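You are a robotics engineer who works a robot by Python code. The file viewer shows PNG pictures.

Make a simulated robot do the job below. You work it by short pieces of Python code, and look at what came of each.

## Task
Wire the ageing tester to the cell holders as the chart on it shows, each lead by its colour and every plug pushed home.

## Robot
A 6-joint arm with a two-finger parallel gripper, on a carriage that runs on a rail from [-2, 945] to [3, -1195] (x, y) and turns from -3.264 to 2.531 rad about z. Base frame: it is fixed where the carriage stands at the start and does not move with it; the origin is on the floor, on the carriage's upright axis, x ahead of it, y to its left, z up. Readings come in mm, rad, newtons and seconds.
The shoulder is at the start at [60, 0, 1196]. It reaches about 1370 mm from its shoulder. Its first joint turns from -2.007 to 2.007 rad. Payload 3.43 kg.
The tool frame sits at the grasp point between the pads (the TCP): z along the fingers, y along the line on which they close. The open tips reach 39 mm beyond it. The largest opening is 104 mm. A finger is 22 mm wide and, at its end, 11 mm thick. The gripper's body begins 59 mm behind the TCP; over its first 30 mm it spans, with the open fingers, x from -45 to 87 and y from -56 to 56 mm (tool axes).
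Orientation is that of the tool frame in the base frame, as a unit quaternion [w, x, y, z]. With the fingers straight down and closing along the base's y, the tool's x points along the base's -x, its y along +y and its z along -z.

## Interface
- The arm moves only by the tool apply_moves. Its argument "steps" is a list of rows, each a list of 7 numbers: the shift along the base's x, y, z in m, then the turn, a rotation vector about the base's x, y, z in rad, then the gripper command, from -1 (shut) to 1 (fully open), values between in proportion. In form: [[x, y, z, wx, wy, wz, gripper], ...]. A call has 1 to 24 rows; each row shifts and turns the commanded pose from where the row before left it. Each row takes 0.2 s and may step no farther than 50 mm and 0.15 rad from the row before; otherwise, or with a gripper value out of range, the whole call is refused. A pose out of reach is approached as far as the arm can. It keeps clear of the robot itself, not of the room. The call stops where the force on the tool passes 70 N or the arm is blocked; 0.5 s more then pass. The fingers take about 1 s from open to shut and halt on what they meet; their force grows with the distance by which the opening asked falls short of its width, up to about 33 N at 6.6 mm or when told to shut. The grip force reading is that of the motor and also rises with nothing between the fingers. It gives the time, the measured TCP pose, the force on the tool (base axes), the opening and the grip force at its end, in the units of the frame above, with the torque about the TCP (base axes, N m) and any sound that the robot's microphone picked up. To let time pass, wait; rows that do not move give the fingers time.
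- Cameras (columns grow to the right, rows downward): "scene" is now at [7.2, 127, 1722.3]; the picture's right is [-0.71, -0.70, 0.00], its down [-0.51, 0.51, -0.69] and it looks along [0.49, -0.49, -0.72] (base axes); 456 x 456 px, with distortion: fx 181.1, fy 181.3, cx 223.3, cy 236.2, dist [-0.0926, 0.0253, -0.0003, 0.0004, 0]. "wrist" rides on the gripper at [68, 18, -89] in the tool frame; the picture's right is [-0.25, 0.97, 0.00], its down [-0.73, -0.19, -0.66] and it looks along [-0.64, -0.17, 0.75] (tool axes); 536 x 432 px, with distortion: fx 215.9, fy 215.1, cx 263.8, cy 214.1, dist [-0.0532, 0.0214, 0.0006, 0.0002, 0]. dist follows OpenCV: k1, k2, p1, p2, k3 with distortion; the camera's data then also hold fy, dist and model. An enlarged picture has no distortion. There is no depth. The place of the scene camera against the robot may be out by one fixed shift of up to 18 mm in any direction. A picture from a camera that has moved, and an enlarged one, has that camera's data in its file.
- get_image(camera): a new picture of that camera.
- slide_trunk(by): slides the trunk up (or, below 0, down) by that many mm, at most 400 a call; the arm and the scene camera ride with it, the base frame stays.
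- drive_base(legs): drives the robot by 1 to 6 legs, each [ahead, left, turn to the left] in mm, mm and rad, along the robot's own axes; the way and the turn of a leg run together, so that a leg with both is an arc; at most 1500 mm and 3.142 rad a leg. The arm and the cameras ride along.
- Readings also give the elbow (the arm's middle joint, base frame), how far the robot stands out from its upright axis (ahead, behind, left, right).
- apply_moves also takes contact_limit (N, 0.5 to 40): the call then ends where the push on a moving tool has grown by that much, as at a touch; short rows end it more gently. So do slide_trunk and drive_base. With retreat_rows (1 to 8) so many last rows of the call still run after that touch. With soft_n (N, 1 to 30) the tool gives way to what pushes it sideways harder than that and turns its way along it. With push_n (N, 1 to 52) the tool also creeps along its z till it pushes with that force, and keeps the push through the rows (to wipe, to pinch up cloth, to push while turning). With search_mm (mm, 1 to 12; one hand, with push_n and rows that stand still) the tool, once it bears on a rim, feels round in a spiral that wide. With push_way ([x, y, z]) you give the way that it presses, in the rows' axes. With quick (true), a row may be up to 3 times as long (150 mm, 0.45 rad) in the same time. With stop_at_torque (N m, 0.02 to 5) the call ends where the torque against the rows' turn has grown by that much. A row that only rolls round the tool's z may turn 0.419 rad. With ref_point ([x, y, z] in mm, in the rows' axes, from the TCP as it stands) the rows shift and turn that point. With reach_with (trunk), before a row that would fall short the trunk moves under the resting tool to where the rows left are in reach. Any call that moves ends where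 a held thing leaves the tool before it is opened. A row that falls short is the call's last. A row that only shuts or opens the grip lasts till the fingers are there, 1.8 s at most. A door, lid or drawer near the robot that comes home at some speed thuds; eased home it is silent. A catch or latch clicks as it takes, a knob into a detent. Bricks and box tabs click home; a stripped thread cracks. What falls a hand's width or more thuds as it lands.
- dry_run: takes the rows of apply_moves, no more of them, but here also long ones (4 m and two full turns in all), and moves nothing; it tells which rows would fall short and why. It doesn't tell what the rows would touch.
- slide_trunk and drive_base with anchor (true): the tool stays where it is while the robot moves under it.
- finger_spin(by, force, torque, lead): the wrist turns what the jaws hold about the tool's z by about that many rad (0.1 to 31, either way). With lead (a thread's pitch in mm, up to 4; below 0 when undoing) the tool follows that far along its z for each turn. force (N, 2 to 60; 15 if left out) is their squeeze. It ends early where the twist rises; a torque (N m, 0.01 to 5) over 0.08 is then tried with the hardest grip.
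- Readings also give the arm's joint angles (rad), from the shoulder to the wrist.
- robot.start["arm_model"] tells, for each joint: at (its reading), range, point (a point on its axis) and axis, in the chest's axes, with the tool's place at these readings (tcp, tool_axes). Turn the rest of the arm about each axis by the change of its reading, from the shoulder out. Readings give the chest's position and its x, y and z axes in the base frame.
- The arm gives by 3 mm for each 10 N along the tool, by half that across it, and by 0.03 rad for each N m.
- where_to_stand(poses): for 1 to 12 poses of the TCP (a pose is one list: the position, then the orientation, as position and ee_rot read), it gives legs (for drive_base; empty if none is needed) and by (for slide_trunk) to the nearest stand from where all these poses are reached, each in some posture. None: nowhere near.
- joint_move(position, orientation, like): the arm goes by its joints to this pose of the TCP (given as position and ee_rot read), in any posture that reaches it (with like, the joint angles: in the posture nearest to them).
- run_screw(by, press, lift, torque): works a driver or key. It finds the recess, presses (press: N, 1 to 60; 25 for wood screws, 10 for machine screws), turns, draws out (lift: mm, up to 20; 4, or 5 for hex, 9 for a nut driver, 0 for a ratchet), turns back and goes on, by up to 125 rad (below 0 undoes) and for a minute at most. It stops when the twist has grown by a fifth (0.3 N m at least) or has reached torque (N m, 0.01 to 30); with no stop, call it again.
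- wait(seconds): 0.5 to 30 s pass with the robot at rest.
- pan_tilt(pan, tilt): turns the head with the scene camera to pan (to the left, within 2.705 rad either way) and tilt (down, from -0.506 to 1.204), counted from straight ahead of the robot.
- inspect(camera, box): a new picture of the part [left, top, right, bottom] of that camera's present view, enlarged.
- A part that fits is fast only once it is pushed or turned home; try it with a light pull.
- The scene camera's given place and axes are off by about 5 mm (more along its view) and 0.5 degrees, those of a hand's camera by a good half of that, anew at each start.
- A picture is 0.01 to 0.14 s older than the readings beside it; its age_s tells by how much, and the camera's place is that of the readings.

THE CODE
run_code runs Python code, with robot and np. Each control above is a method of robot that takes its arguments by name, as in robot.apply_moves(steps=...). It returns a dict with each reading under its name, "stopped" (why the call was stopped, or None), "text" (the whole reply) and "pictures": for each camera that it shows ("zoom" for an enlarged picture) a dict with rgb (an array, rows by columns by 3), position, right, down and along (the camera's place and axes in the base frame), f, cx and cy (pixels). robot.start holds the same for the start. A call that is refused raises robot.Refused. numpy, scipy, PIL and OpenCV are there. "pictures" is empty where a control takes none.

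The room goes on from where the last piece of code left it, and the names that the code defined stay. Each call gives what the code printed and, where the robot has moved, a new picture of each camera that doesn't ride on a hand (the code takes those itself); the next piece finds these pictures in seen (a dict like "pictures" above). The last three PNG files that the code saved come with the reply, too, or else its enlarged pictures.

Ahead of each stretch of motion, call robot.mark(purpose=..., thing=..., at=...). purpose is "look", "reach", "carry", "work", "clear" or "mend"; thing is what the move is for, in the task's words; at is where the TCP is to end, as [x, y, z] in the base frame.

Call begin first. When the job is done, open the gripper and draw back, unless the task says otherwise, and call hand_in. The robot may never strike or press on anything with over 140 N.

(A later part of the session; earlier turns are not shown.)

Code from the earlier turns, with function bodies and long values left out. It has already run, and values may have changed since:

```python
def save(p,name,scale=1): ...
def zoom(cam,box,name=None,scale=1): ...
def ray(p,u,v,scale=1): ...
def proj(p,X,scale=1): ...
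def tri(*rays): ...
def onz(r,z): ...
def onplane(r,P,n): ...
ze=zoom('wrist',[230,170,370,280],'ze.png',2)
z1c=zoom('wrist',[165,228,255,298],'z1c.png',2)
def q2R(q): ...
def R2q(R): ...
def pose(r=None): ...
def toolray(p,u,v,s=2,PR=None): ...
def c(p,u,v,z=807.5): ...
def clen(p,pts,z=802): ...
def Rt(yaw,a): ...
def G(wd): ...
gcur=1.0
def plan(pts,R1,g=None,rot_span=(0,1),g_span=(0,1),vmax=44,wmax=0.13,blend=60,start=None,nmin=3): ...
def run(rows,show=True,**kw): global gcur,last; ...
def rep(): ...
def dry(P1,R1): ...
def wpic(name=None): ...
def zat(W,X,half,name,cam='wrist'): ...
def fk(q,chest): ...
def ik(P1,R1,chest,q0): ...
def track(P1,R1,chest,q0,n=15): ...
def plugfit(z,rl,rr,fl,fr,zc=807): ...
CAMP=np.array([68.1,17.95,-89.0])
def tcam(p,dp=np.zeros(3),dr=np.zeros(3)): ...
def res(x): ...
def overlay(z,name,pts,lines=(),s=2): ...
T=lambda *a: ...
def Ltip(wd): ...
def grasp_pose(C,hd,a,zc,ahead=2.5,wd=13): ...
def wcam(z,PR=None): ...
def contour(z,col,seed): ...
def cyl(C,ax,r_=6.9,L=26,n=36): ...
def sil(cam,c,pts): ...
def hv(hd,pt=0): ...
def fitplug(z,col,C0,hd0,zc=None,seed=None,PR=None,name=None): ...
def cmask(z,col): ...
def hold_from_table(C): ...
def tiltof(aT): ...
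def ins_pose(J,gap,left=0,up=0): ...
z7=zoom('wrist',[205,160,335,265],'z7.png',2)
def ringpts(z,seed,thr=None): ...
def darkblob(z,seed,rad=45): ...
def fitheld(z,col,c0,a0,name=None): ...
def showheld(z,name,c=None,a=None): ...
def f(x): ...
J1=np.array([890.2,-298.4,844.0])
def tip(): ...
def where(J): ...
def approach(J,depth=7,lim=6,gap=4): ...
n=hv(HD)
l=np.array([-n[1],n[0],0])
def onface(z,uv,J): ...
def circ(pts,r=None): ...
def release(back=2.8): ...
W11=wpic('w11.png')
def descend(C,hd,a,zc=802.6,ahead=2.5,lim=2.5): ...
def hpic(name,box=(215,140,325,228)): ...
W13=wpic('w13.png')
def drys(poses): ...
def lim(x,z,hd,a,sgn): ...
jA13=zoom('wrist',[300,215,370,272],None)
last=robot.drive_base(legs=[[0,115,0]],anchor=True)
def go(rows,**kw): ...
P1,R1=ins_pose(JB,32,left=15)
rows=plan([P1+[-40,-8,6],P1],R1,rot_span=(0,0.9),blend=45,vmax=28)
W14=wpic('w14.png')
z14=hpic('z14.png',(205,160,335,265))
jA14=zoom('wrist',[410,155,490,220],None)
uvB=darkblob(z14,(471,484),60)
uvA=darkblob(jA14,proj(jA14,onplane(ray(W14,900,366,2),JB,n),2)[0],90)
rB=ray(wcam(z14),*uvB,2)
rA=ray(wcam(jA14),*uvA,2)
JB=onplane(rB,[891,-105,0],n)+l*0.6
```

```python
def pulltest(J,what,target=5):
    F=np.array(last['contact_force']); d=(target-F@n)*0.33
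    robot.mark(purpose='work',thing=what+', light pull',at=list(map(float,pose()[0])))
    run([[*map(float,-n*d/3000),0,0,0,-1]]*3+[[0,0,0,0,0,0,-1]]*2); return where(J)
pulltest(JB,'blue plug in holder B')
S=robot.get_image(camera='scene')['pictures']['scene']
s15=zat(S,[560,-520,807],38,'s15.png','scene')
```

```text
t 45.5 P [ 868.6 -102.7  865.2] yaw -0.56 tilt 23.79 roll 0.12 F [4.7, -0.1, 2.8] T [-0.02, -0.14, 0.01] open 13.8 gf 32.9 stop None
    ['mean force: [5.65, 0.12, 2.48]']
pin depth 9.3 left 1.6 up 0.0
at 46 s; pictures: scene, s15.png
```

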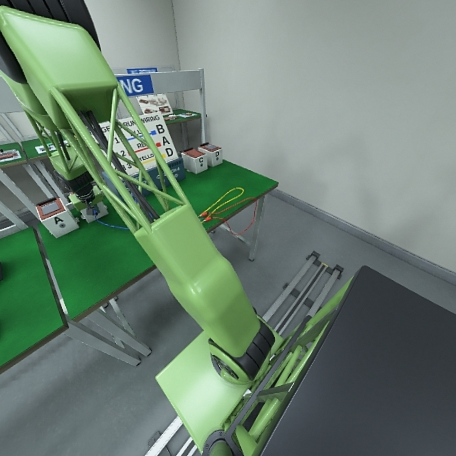

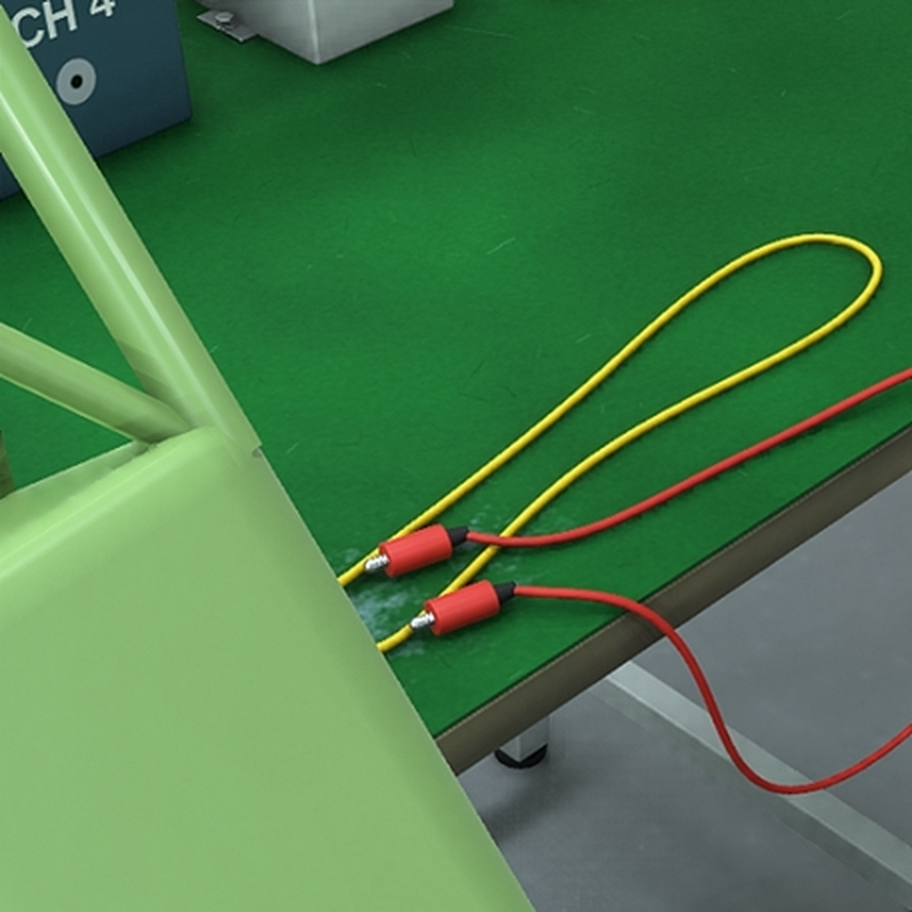

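```python
release(2.3)
Cy2=np.array([553.5,-381.5,807]); hy2=95.6
Pg,Rg=grasp_pose(Cy2,hy2,23,802.9)
by=last['chest position'][1]; dy=-495-by; print(by,dy)
P,R=pose()
robot.mark(purpose='reach',thing='yellow lead, first plug',at=list(map(float,Pg)))
tgt=Pg+[0,-dy,62]
rows=plan([P+[-24,0,48],tgt+[120,0,25],tgt],Rg,rot_span=(0.15,0.95),blend=50,vmax=38)
go(rows)
last=robot.drive_base(legs=[[0,float(dy),0]]); rep(); print(last['chest position'])
W16=wpic('w16.png'); z16=zat(W16,[535,-420,807],100,'z16.png')
```

```text
t 46.2 P [ 869.3 -101.7  863.5] yaw -0.50 tilt 23.32 roll -0.13 F [0.3, -0.8, 0.7] T [0.01, 0.02, 0.0] open 22.4 gf 0.0 stop None
-187.0 -308.0
t 50.0 P [553.3 -84.2 888.5] yaw 95.33 tilt 23.12 roll 0.15 F [-0.5, 0.5, -0.5] T [-0.01, 0.02, -0.02] open 22.4 gf 0.0 stop None
t 52.2 P [ 552.2 -383.7  888.6] yaw 95.50 tilt 23.20 roll 0.19 F [0.1, 0.0, 0.4] T [0.0, 0.0, -0.01] open 22.4 gf 0.1 stop None
[0.5, -489.6, 817.3]
at 52 s; pictures: scene, w16.png, z16.png
```

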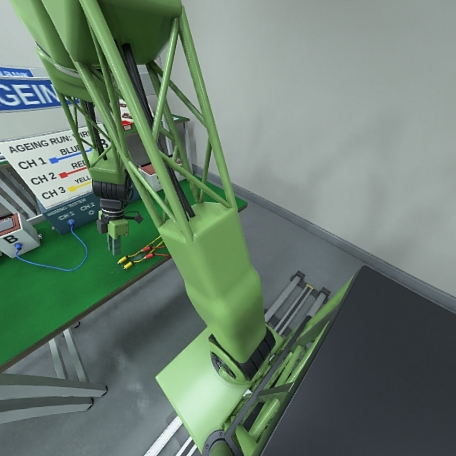

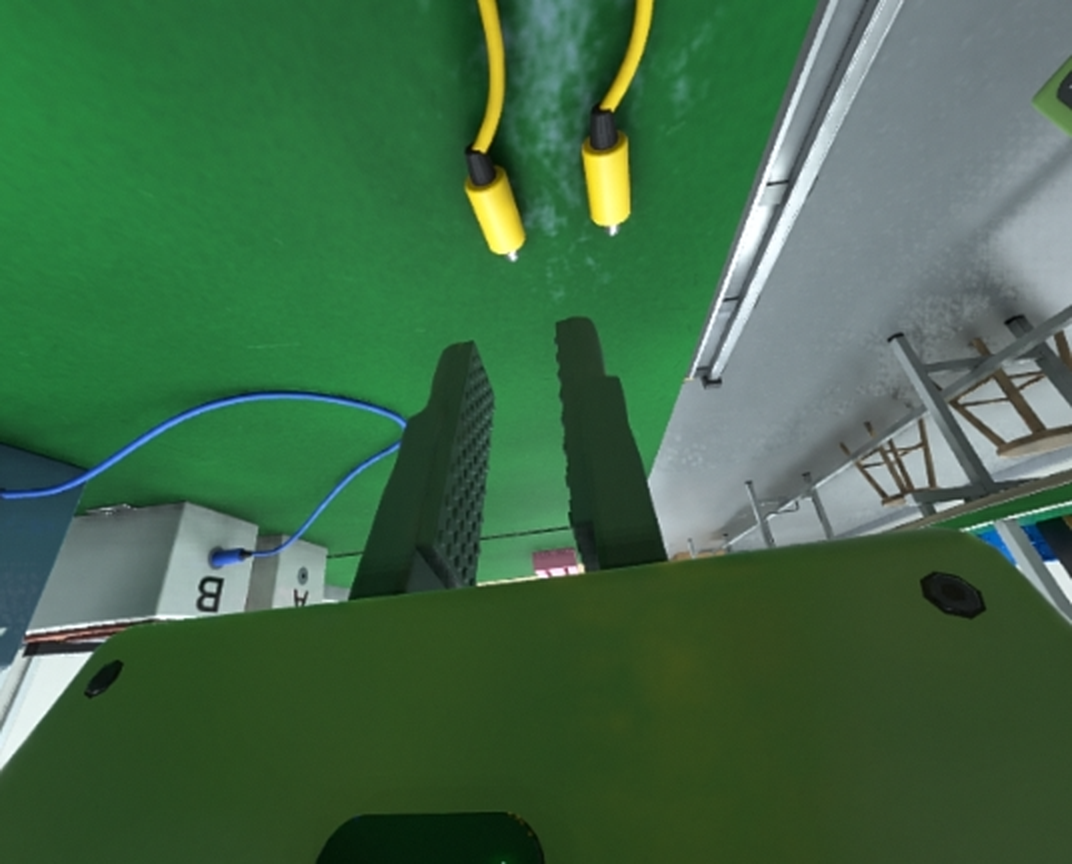

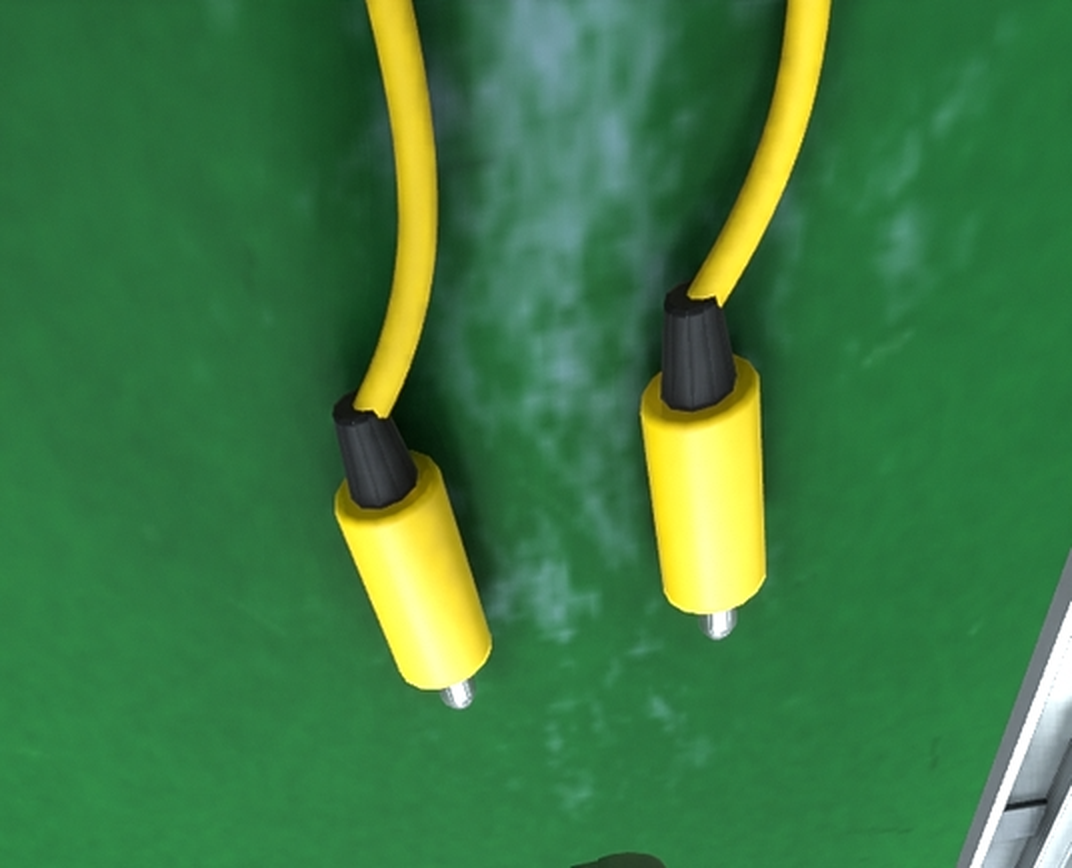

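```python
fitplug(z16,'y',Cy2,hy2,seed=(420,600))
Cy2,hy2=fitplug(z16,'y',Cy2,hy2,zc=807.2,seed=(420,600))
Cy1,hy1=fitplug(z16,'y',[515,-386,807],96,zc=807.2,seed=(705,510))
Pg,Rg=grasp_pose(Cy2,hy2,23,803.3)
robot.mark(purpose='reach',thing='yellow lead, first plug',at=list(map(float,Pg)))
go(plan([Pg+[0,0,20]],Rg,vmax=22)+[[0,0,0,0,0,0,gcur]])
z17=hpic('z17.png',(215,115,325,203))
fitplug(z17,'y',Cy2,hy2); C17,h17=fitplug(z17,'y',Cy2,hy2,zc=807.2)
```

```text
plug [ 553.97 -383.6   808.35   96.18] med res 0.74 n 163
plug [ 554.05 -382.6   807.2    96.21] med res 1.15 n 163
plug [ 515.05 -386.4   807.2    96.1 ] med res 1.21 n 185
t 53.5 P [ 556.6 -392.   844. ] yaw 95.96 tilt 22.96 roll 0.03 F [0.3, -0.3, 0.0] T [-0.01, 0.03, 0.02] open 22.4 gf 0.0 stop None
plug [ 556.35 -383.33  806.34   95.93] med res 1.14 n 282
plug [ 556.3  -384.56  807.2    95.94] med res 0.46 n 282
at 54 s; pictures: scene, z17.png
```

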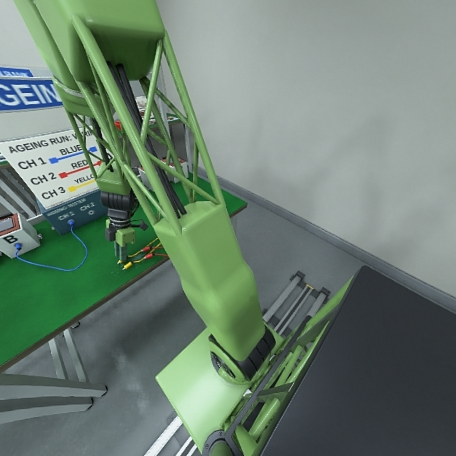

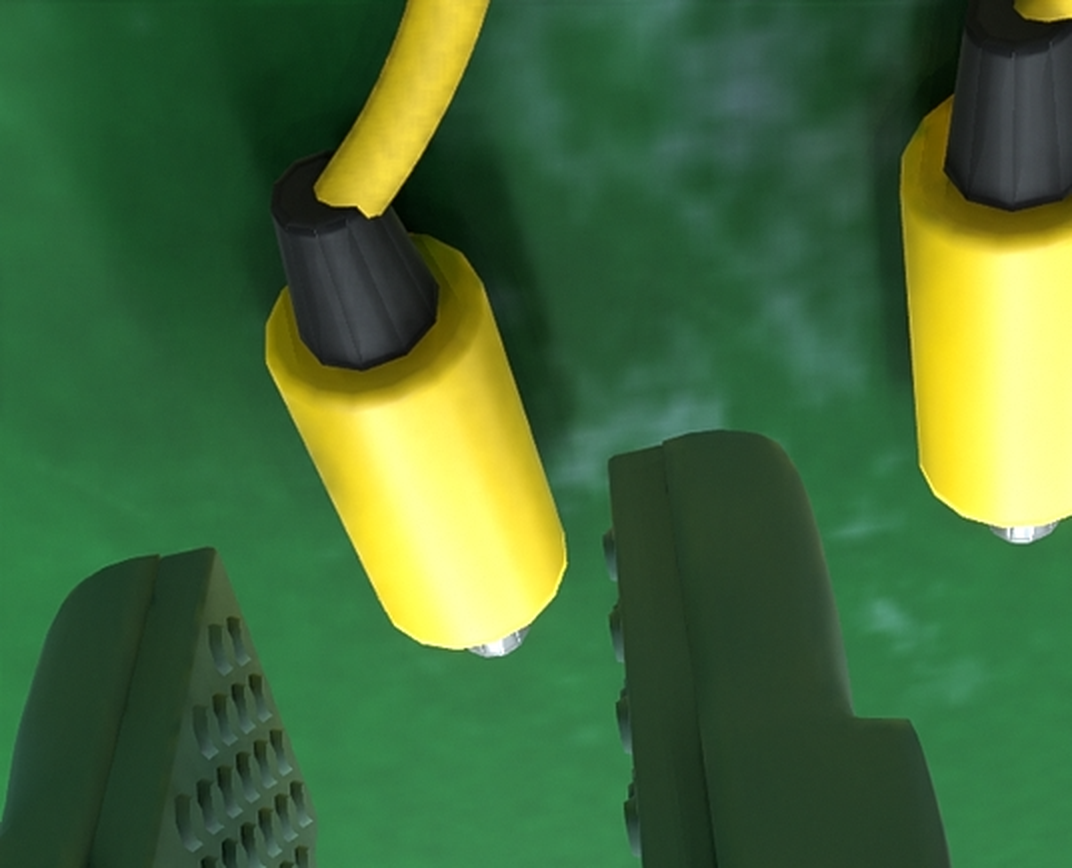

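```python
C17=np.array([556.33,-383.8,806.6])
descend(C17,h17,23,zc=C17[2]-3.8)
z18=hpic('z18.png'); C18,h18=fitplug(z18,'y',C17,h17); P,R=pose(); print('in tool',R.T@(C18-P))
```

```text
aim [ 557.2  -392.19  826.08]
t 55.4 P [ 556.3 -392.   828.5] yaw 95.96 tilt 22.96 roll 0.03 F [0.0, -0.1, 0.0] T [0.01, -0.01, -0.01] open 22.4 gf 0.1 stop None
plug [ 554.61 -384.03  807.86   96.14] med res 1.17 n 245
in tool [ 0.59  0.84 22.17]
at 55 s; pictures: scene, z18.png
```

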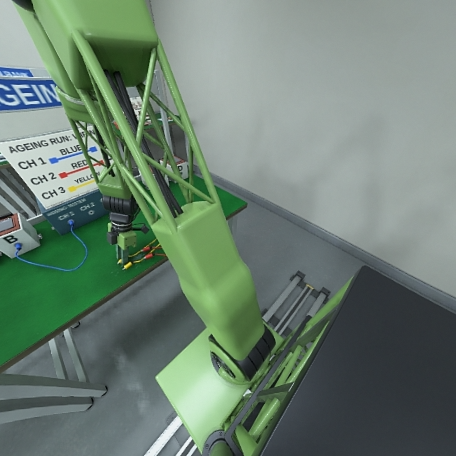

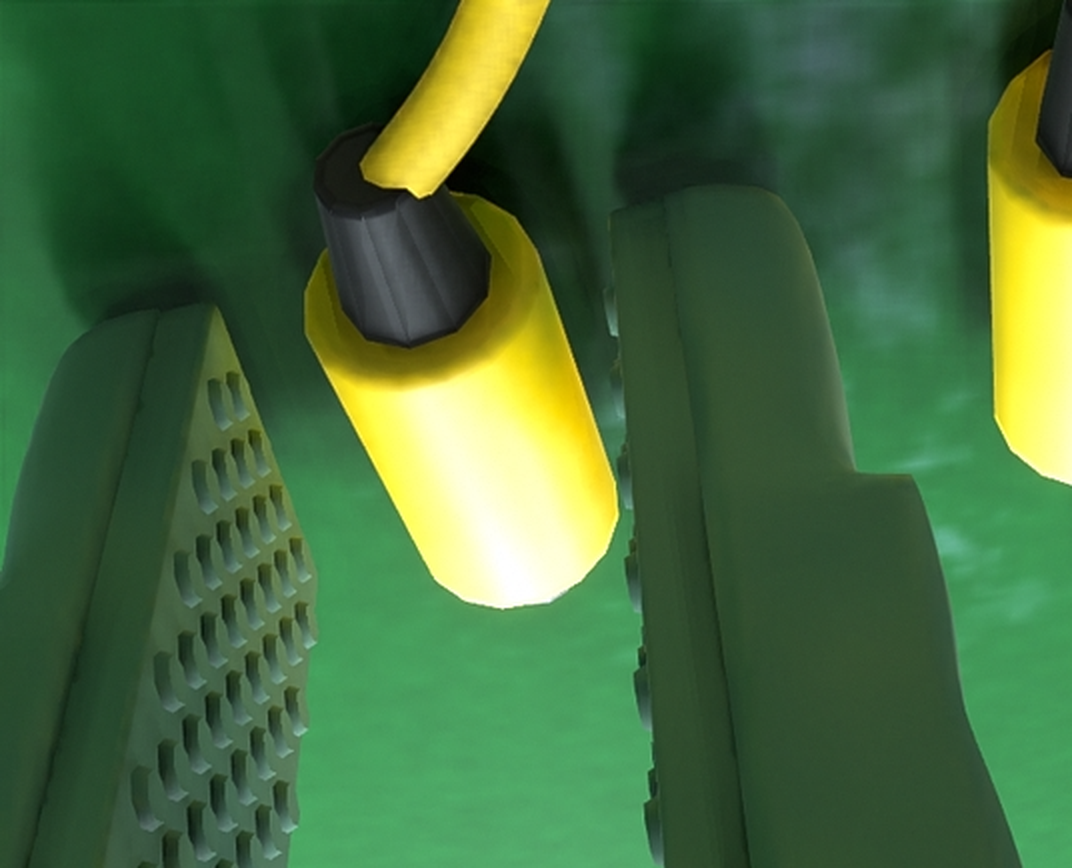

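```python
fw=hv(96)
run([[*map(float,(-0.7*fw+[0,0,-1.0])/1000),0,0,0,-1],[0,0,0,0,0,0,-1]])
_,aT=hold_from_table(C18); P,R=pose()
cT=np.array([0.59,0,22.17])-R.T@(-0.7*fw+[0,0,-1.0]); cT[1]=0; print(cT,tiltof(aT))
h18=hpic(None); showheld(h18,'h18o.png')
```

```text
t 55.8 P [ 557.1 -392.3  828.6] yaw 96.15 tilt 22.96 roll 0.16 F [0.1, -0.3, -0.5] T [-0.01, 0.01, -0.04] open 13.6 gf 21.9 stop None
[-0.44  0.   21.52] 22.962461447865994
at 56 s; pictures: scene, h18o.png
```

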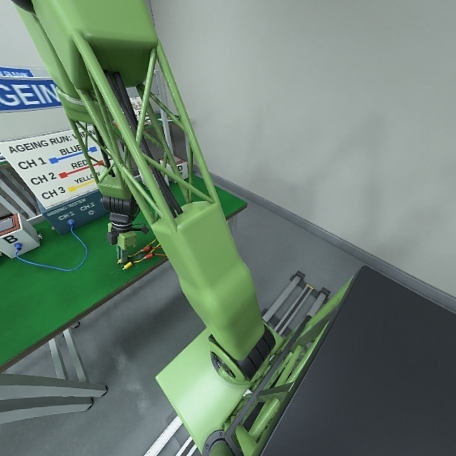

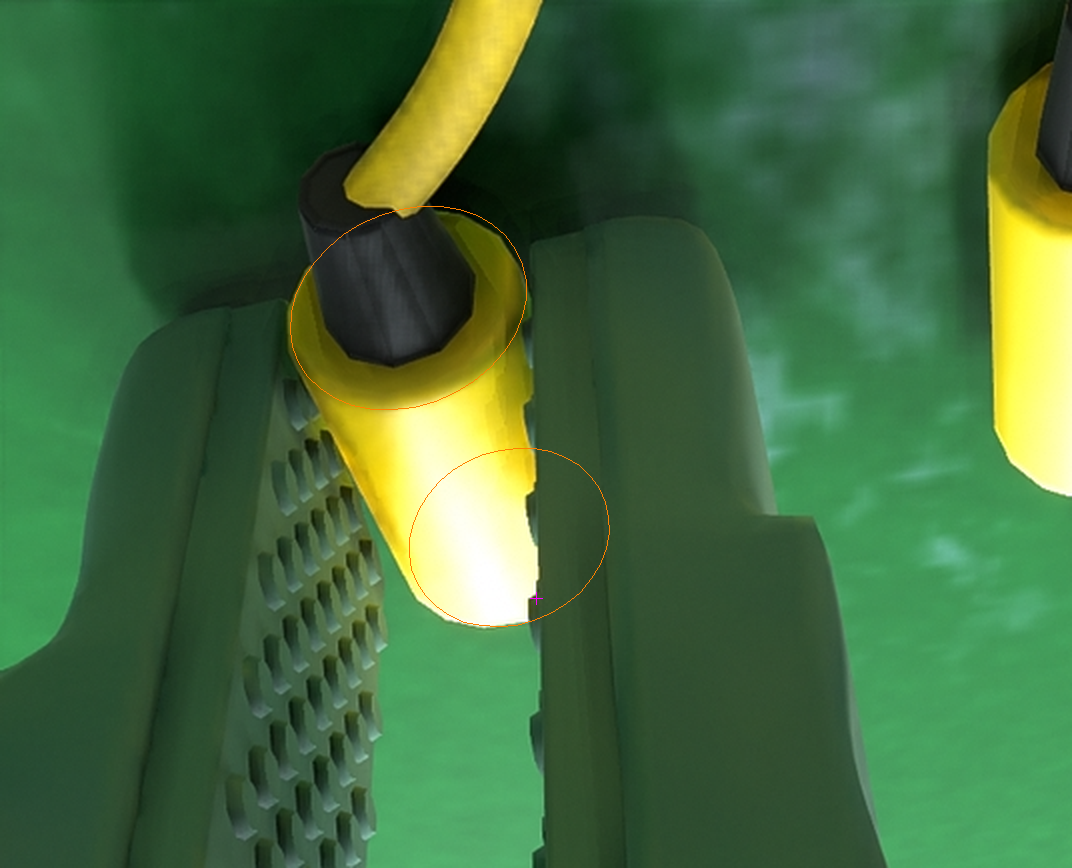

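```python
cT=np.array([-0.7,0,21.9])
JD=np.array([885,-903,844.5])
P,R=pose(); P1,R1=ins_pose(JD,32,left=15)
robot.mark(purpose='carry',thing='yellow lead, first plug to holder D',at=list(map(float,ins_pose(JD,-9)[0])))
mid1=np.array([735,-515,885.])
rows=[[0,0,0,0,0,0,-1]]+plan([P+[14,0,22],P+[85,-25,58],mid1],R1,rot_span=(0.15,1),blend=50,vmax=32)
go(rows)
assert 12<last['opening']<15
Wm=wpic('wm.png')
last=robot.drive_base(legs=[[0,-365,0]]); rep(); print(last['chest position'])
W19=wpic('w19.png')
```

```text
t 59.7 P [ 734.2 -516.8  882.6] yaw -0.50 tilt 23.43 roll -0.13 F [0.7, 0.1, 0.2] T [0.04, -0.01, -0.02] open 13.6 gf 33.0 stop None
t 62.2 P [ 734.4 -880.5  883. ] yaw -0.83 tilt 23.32 roll -0.06 F [0.3, 0.3, -1.0] T [-0.01, 0.0, -0.02] open 13.6 gf 32.8 stop None
[1.4, -851.1, 818.0]
at 62 s; pictures: scene, wm.png, w19.png
```

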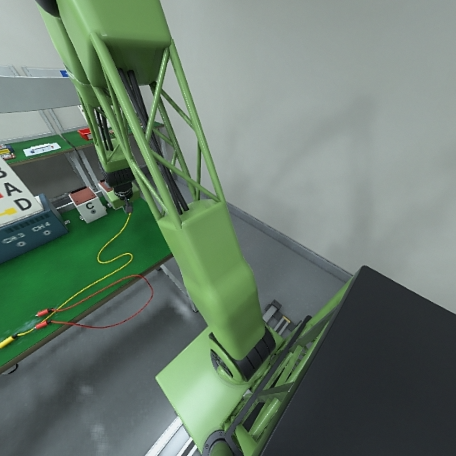

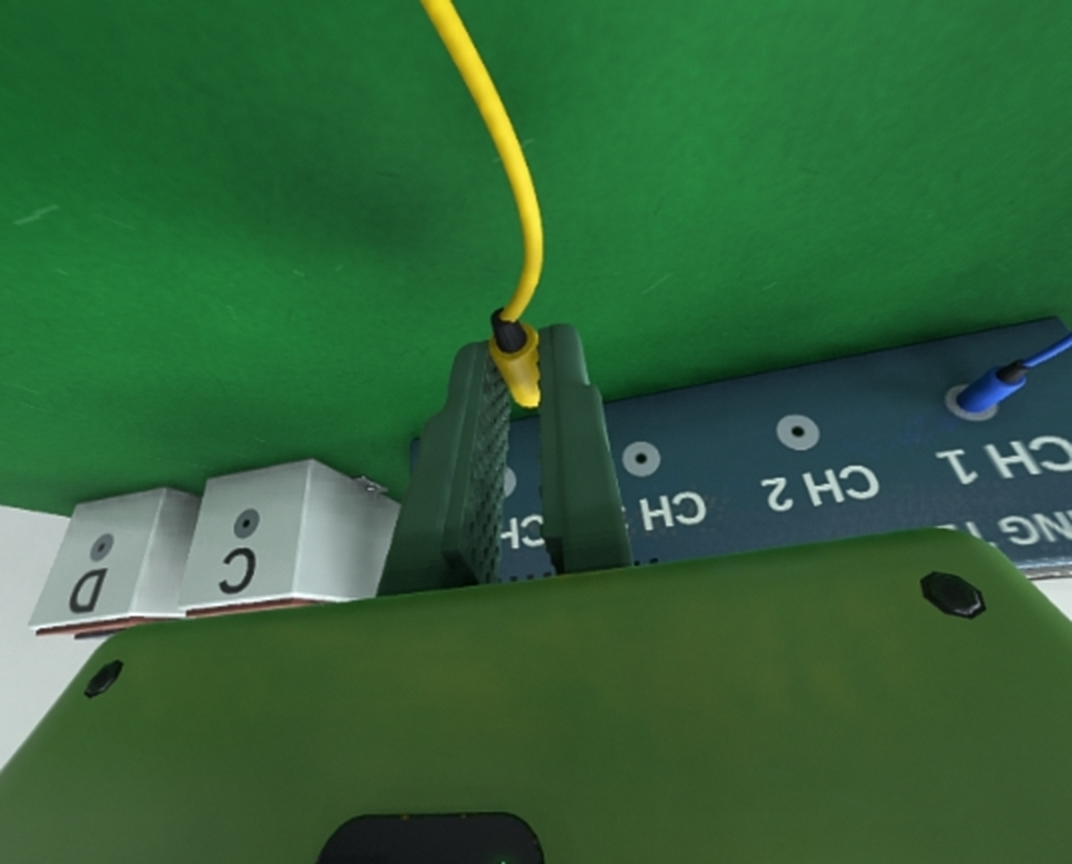

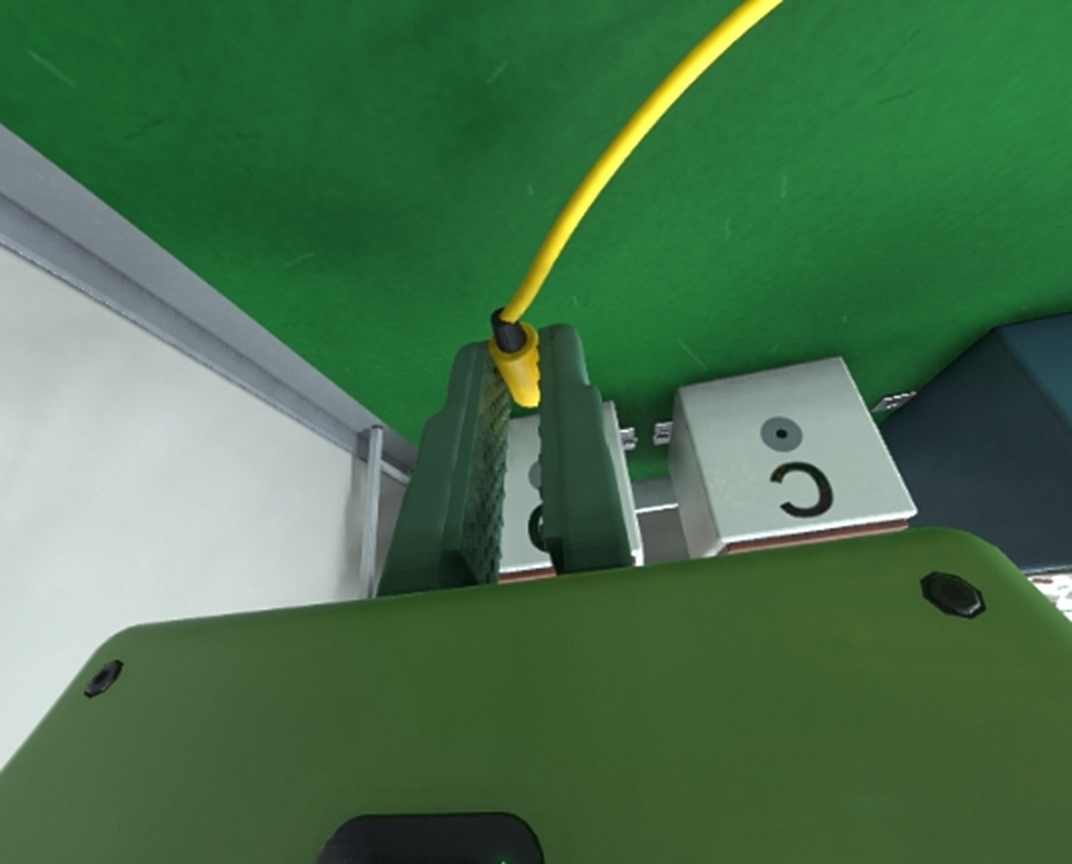

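```python
print('C',tri(ray(W19,781,433,2),ray(Wm,246,523,2)),'D',tri(ray(Wm,101,547,2),ray(z1c,249,385,2)))
P1,R1=ins_pose(JD,32,left=15)
go(plan([P1+[-35,2,3],P1],R1,blend=30,vmax=25)+[[0,0,0,0,0,0,-1]])
W20=wpic('w20.png'); z20=hpic('z20.png',(205,160,335,265))
```

```text
C (array([ 888.98, -764.38,  844.99]), [3.01, 3.01]) D (array([ 889.68, -908.85,  839.79]), [0.33, 0.33])
t 64.0 P [ 820.5 -888.9  865.8] yaw -0.25 tilt 23.18 roll -0.07 F [-0.1, 0.6, 0.6] T [0.02, -0.01, 0.0] open 13.6 gf 33.0 stop None
at 64 s; pictures: scene, w20.png, z20.png
```

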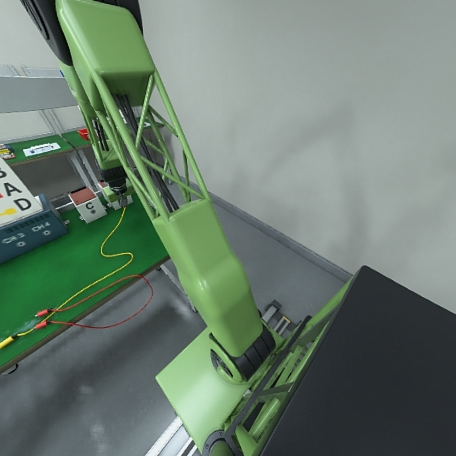

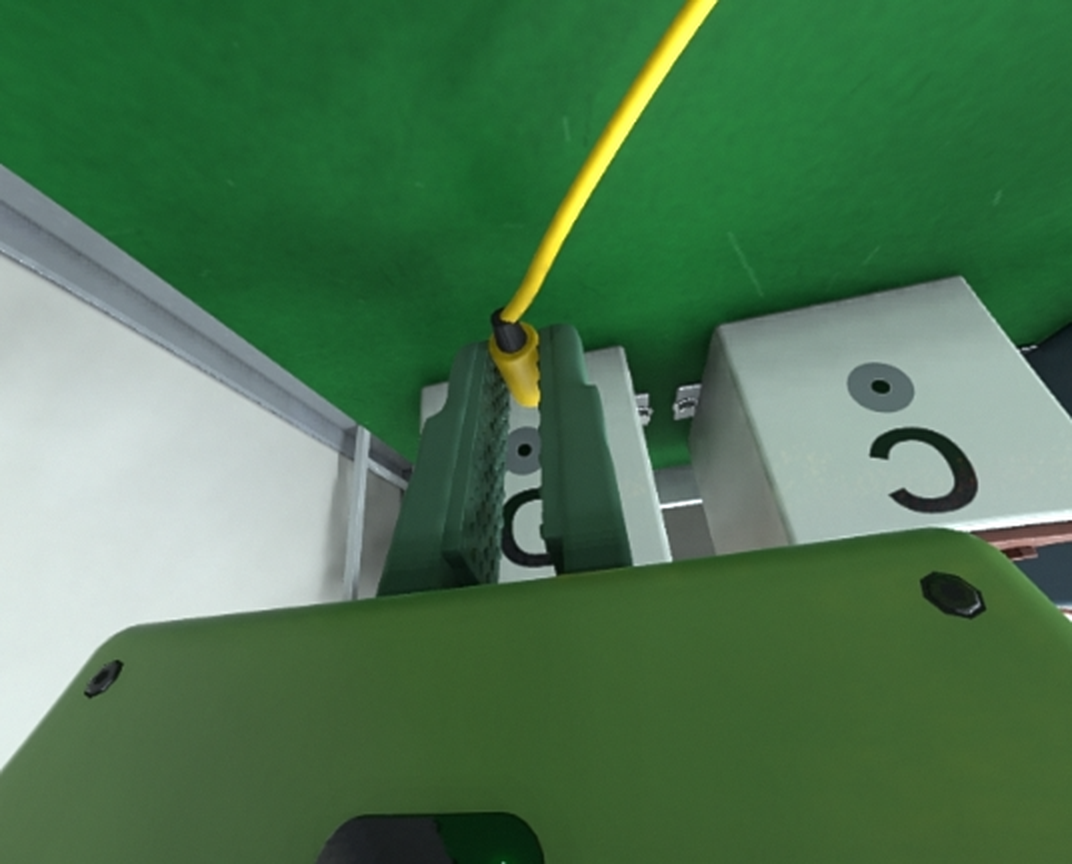

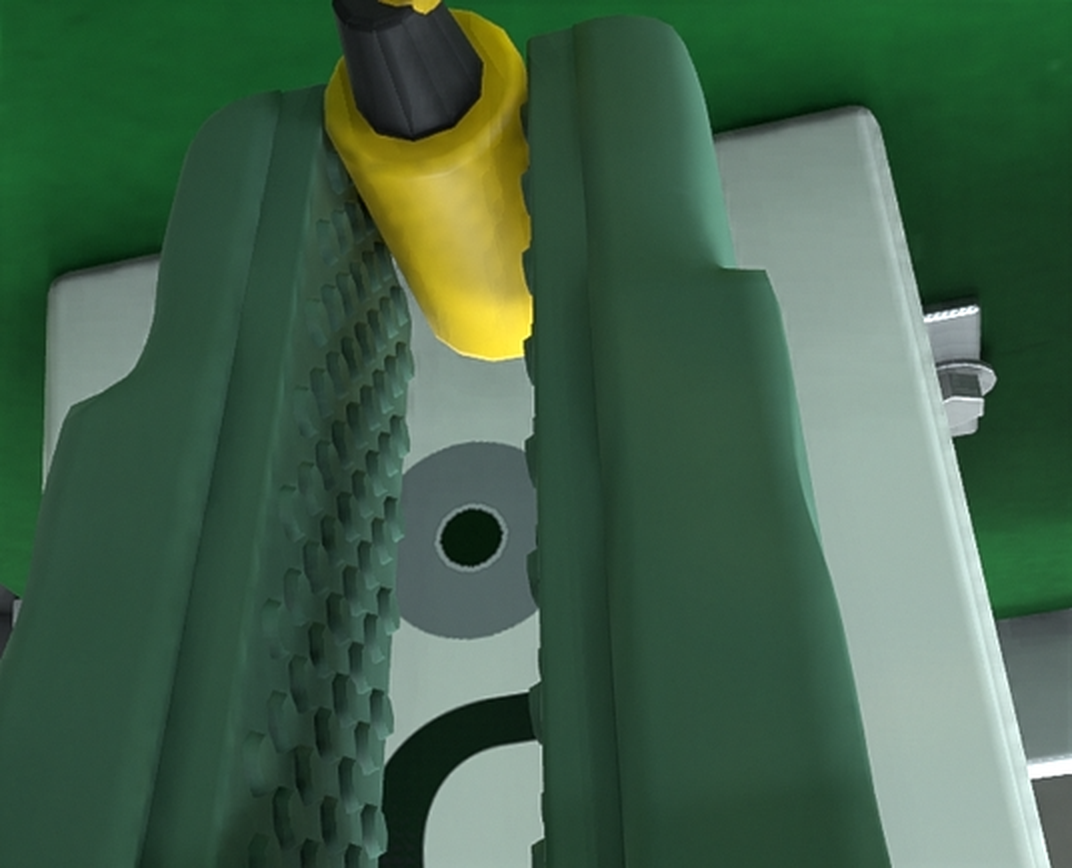

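```python
uvD=darkblob(z20,(471,538),60); rD=ray(wcam(z20),*uvD,2); rC=ray(wcam(dict(W20)),880,386,2)
for x in (884,887,890,893):
    J=np.array([x,-903,844.]); b=onplane(rD,J,n); a=onplane(rC,J,n)
    print(x,b,a,'CD',np.linalg.norm(a-b).round(1),'ring',circ([onface(z20,q,b) for q in ((404,473),(440,450),(482,441),(525,450),(401,615),(430,632),(468,639),(528,618))]),'over foot',(b[2]-onplane(ray(wcam(z20),780,122,2),J,n)[2]).round(1),(b[2]-onplane(ray(wcam(z20),120,261,2),J,n)[2]).round(1))
print('pic pose',z20['position']-pose()[1]@CAMP,pose()[0])
```

```text
884 [ 884.   -903.21  848.68] [ 885.18 -767.27  849.44] CD 135.9 ring [ 0.15  0.02 10.69] over foot 41.4 42.2
887 [ 886.99 -903.83  847.35] [ 888.2  -765.35  848.13] CD 138.5 ring [ 0.16  0.02 10.89] over foot 42.2 43.0
890 [ 889.99 -904.45  846.02] [ 891.22 -763.43  846.81] CD 141.0 ring [ 0.16  0.02 11.09] over foot 43.0 43.8
893 [ 892.98 -905.08  844.69] [ 894.23 -761.51  845.5 ] CD 143.6 ring [ 0.16  0.02 11.29] over foot 43.8 44.6
pic pose [ 821.16 -888.14  864.21] [ 820.5 -888.9  865.8]
at 64 s; pictures: none, as the robot has not moved
```

```python
JD=onplane(rD,[890.7,-904.6,0],n)+l*0.6; print(JD)
robot.mark(purpose='work',thing='yellow plug into holder D',at=list(map(float,ins_pose(JD,-9)[0])))
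approach(JD,depth=12.3,lim=16)
z21=hpic('z21.png',(205,145,335,250))
```

```text
[ 890.71 -904.    845.7 ]
t 69.2 P [ 871.1 -903.   864.6] yaw -0.25 tilt 22.49 roll -0.07 F [-1.4, -1.9, 0.1] T [-0.04, 0.02, -0.04] open 13.6 gf 32.6 stop stopped in row 22: the force on the tool changed by as much as was asked; the commanded pose now lies on the row's line, as far along as the tool got
    ['heard: snap', "stopped in row 22: the force on the tool changed by as much as was asked; the commanded pose now lies on the row's line, as far along as the tool got"]
pin depth 11.4 left 0.9 up -1.3
at 69 s; pictures: scene, z21.png
```

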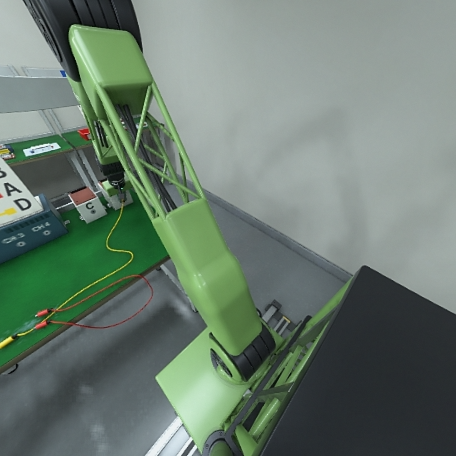

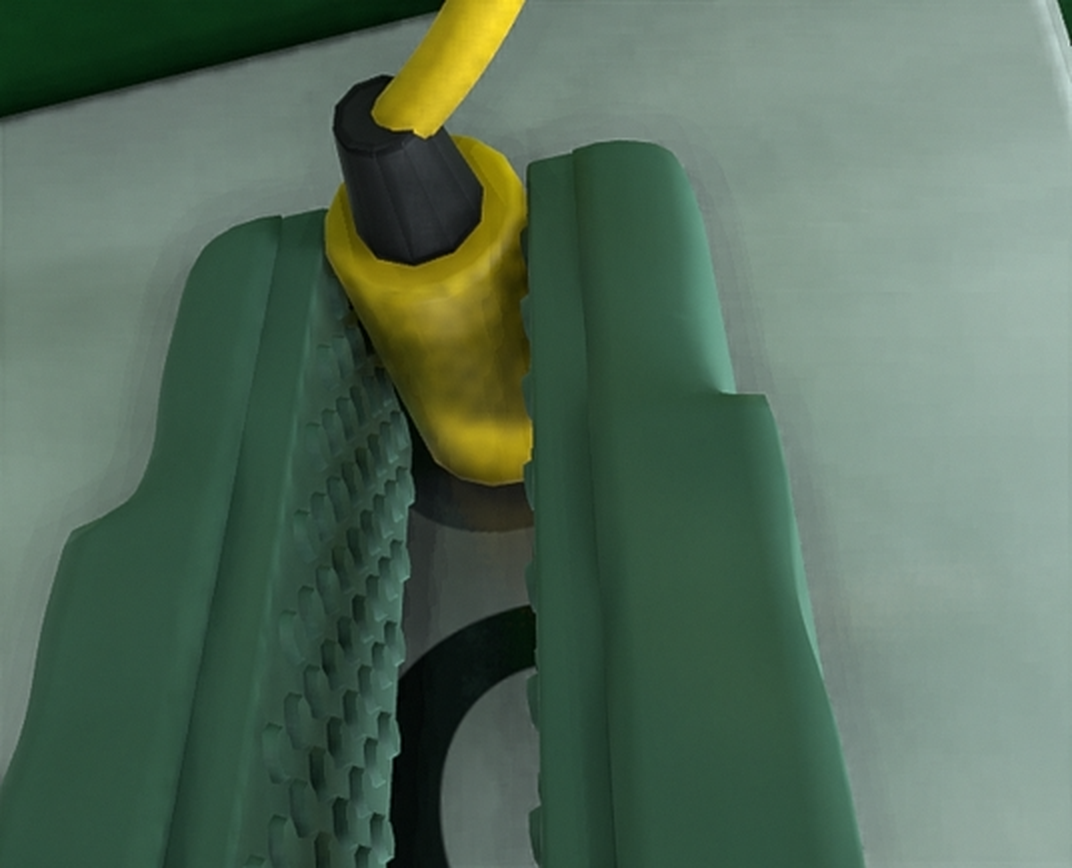

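```python
pulltest(JD,'yellow plug in holder D')
S=robot.get_image(camera='scene')['pictures']['scene']
s21=zat(S,[520,-470,807],36,'s21.png','scene')
s21b=zat(S,[600,-680,807],85,'s21b.png','scene')
```

```text
t 70.3 P [ 870.7 -902.9  864.2] yaw -0.36 tilt 23.43 roll -0.04 F [4.1, -1.5, -0.6] T [-0.04, -0.13, -0.06] open 13.6 gf 33.2 stop None
    ['mean force: [4.82, -1.51, 0.57]']
pin depth 11.3 left 1.0 up -1.1
at 70 s; pictures: scene, s21.png, s21b.png
```

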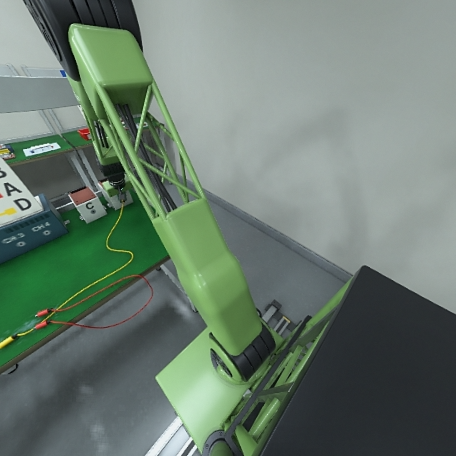

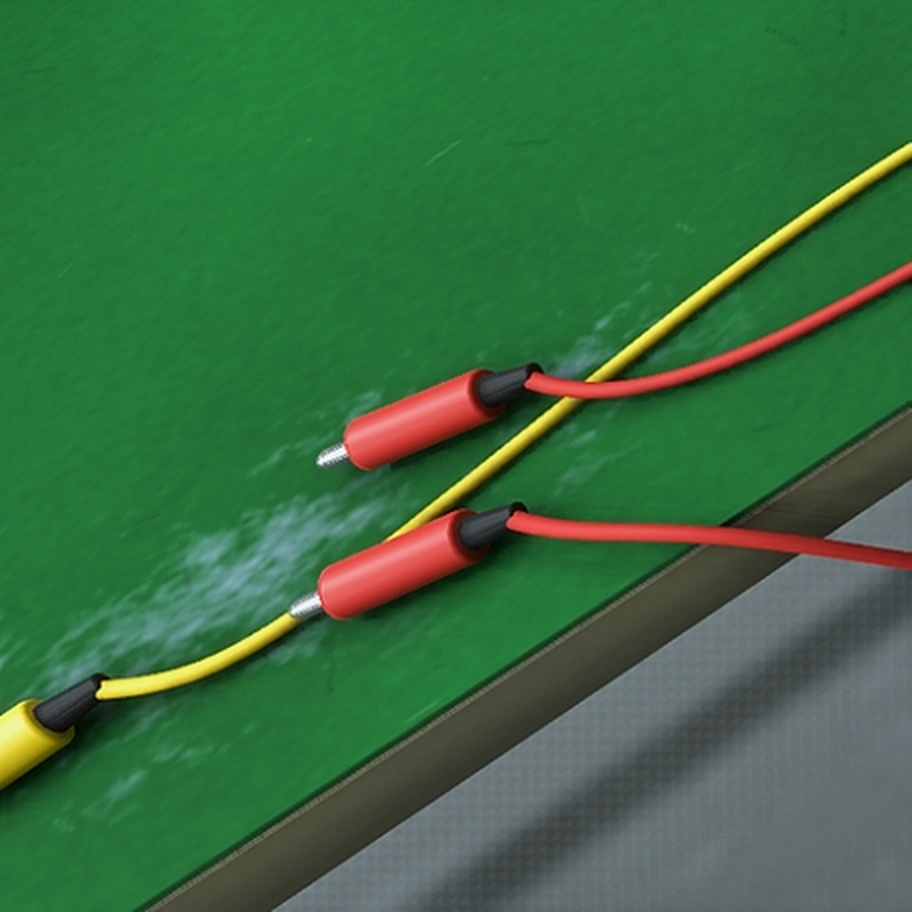

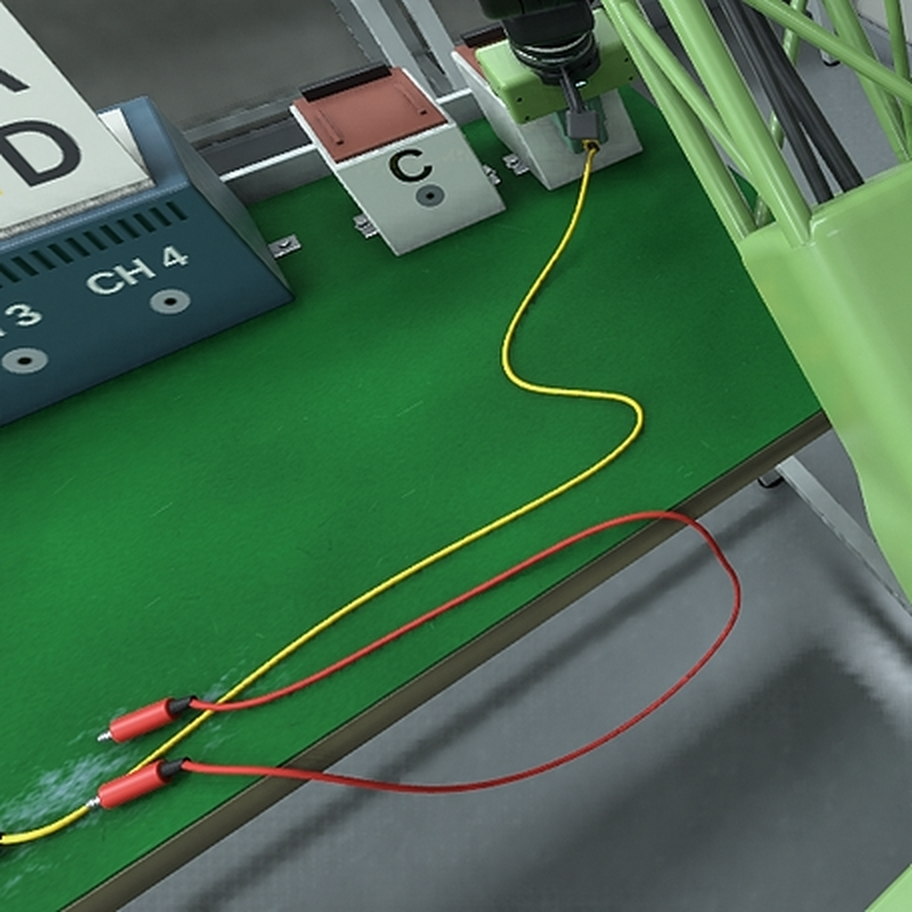

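```python
release(2.0)
Cr2=np.array([537,-475,807.]); hr2=74
Pg,Rg=grasp_pose(Cr2,hr2,23,803.3)
by=last['chest position'][1]; dy=-490-by; print(by,dy)
P,R=pose()
robot.mark(purpose='reach',thing='red lead, first plug',at=list(map(float,Pg)))
tgt=Pg+[0,-dy+4,58]
rows=plan([P+[-24,0,48],tgt+[120,-10,28],tgt],Rg,rot_span=(0.15,0.95),blend=50,vmax=38)
go(rows)
last=robot.drive_base(legs=[[0,float(dy),0]]); rep(); print(last['chest position'])
W22=wpic('w22.png'); z22=zat(W22,[520,-470,807],85,'z22.png')
```

```text
t 71.0 P [ 870.8 -903.1  864.2] yaw -0.18 tilt 22.96 roll 0.27 F [0.5, -0.4, -0.2] T [0.01, 0.0, 0.0] open 22.6 gf 0.1 stop None
-851.2 361.20000000000005
t 74.3 P [ 535.6 -838.5  886.4] yaw 73.56 tilt 23.31 roll -0.43 F [-0.4, 0.1, -0.2] T [0.0, -0.02, 0.0] open 22.6 gf 0.1 stop None
t 76.8 P [ 532.9 -460.1  884.7] yaw 73.56 tilt 23.31 roll -0.43 F [1.1, 0.3, 0.2] T [-0.03, 0.02, -0.04] open 22.6 gf 0.1 stop None
[0.6, -473.9, 817.8]
at 77 s; pictures: scene, w22.png, z22.png
```

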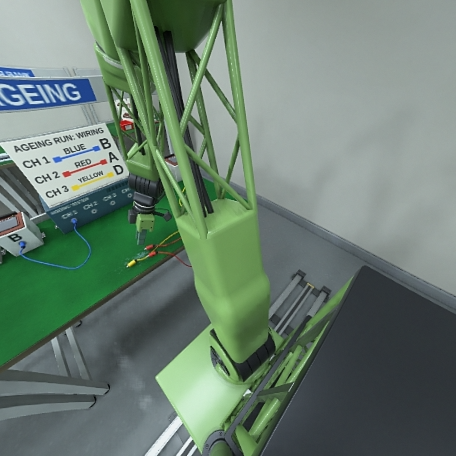

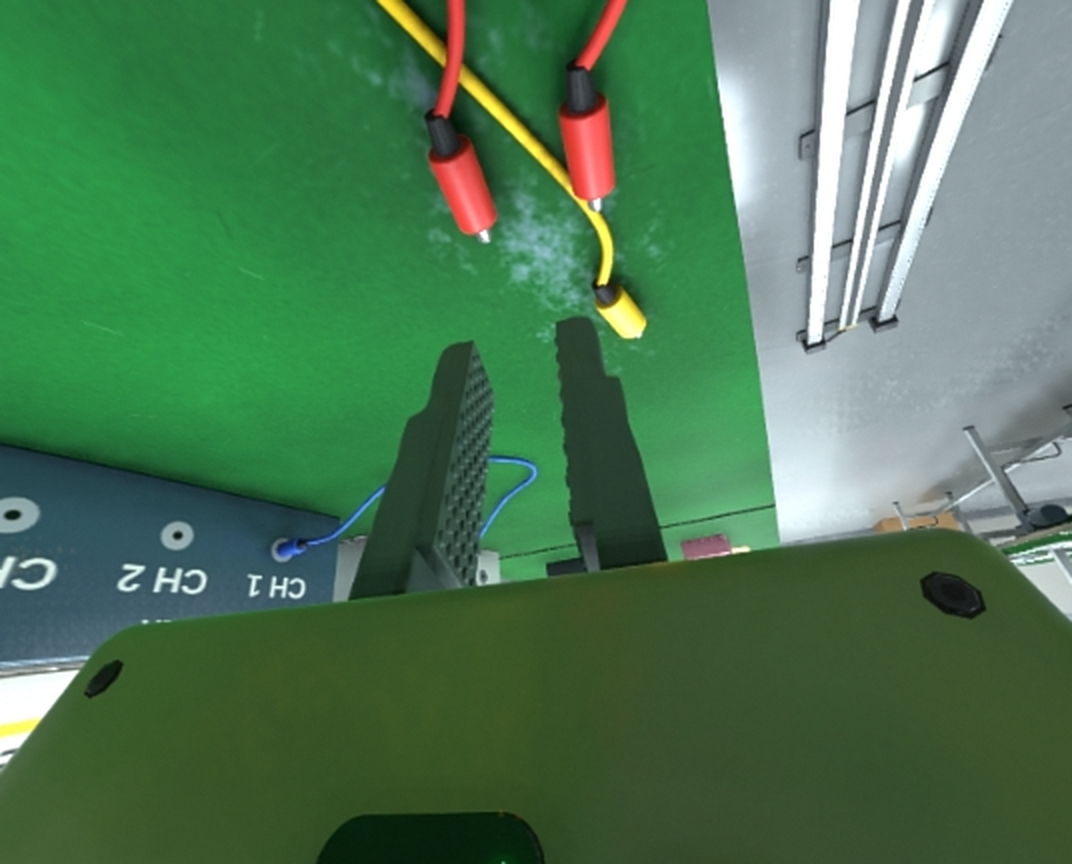

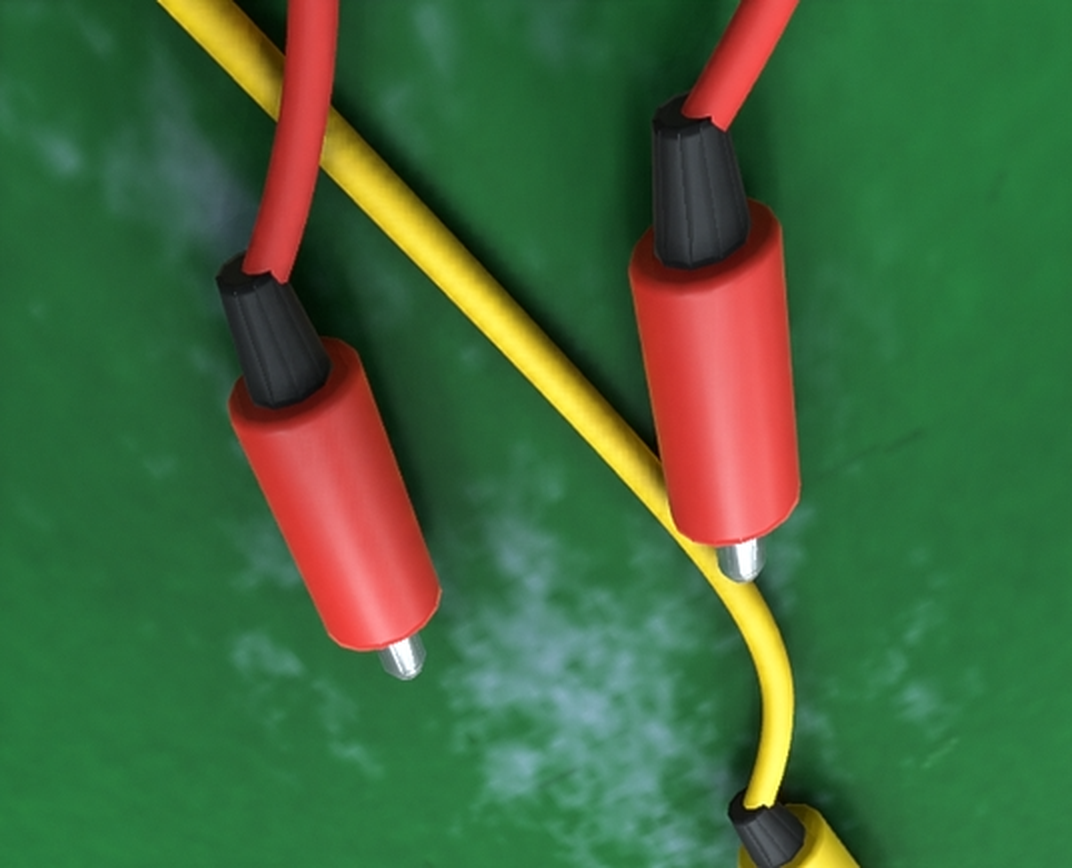

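```python
fitplug(z22,'r',Cr2,hr2,seed=(340,520)); fitplug(z22,'r',[498,-465,807],75,seed=(715,400))
Cr2,hr2=fitplug(z22,'r',Cr2,hr2,zc=807,seed=(340,520))
Cr1,hr1=fitplug(z22,'r',[498,-465,807],75,zc=807,seed=(715,400))
cab=np.array([onz(ray(wcam(z22),*q,2),802) for q in ((200,5),(260,68),(350,160),(420,235),(500,320),(580,405),(645,475),(715,570),(760,630))])
for C,h in ((Cr2,hr2),(Cr1,hr1)):
    f_=hv(h); l_=np.array([-f_[1],f_[0],0]); print(np.stack([(cab-C)@f_,(cab-C)@l_],1).round(1).tolist())
Pg,Rg=grasp_pose(Cr2,hr2,23,803.3); print(Pg,drys([(Pg,Rg)]),drys([(Pg+[0,-6,0],Rg)]))
```

```text
plug [ 538.74 -474.75  805.47   73.89] med res 0.72 n 212
plug [ 499.29 -465.61  807.73   74.22] med res 0.46 n 216
plug [ 538.09 -475.83  807.     73.91] med res 0.31 n 212
plug [ 499.38 -465.04  807.     74.25] med res 0.64 n 216
[[-38.7, 3.6], [-33.7, 6.4], [-25.7, 11.2], [-18.5, 15.3], [-9.4, 20.4], [0.8, 26.3], [10.2, 31.5], [24.2, 37.6], [34.2, 42.1]]
[[-38.6, -36.4], [-33.6, -33.6], [-25.5, -28.8], [-18.3, -24.8], [-9.2, -19.7], [1.1, -13.9], [10.5, -8.7], [24.5, -2.7], [34.5, 1.7]]
[ 535.75 -483.93  826.58] every row is in reach every row is in reach
at 77 s; pictures: scene
```

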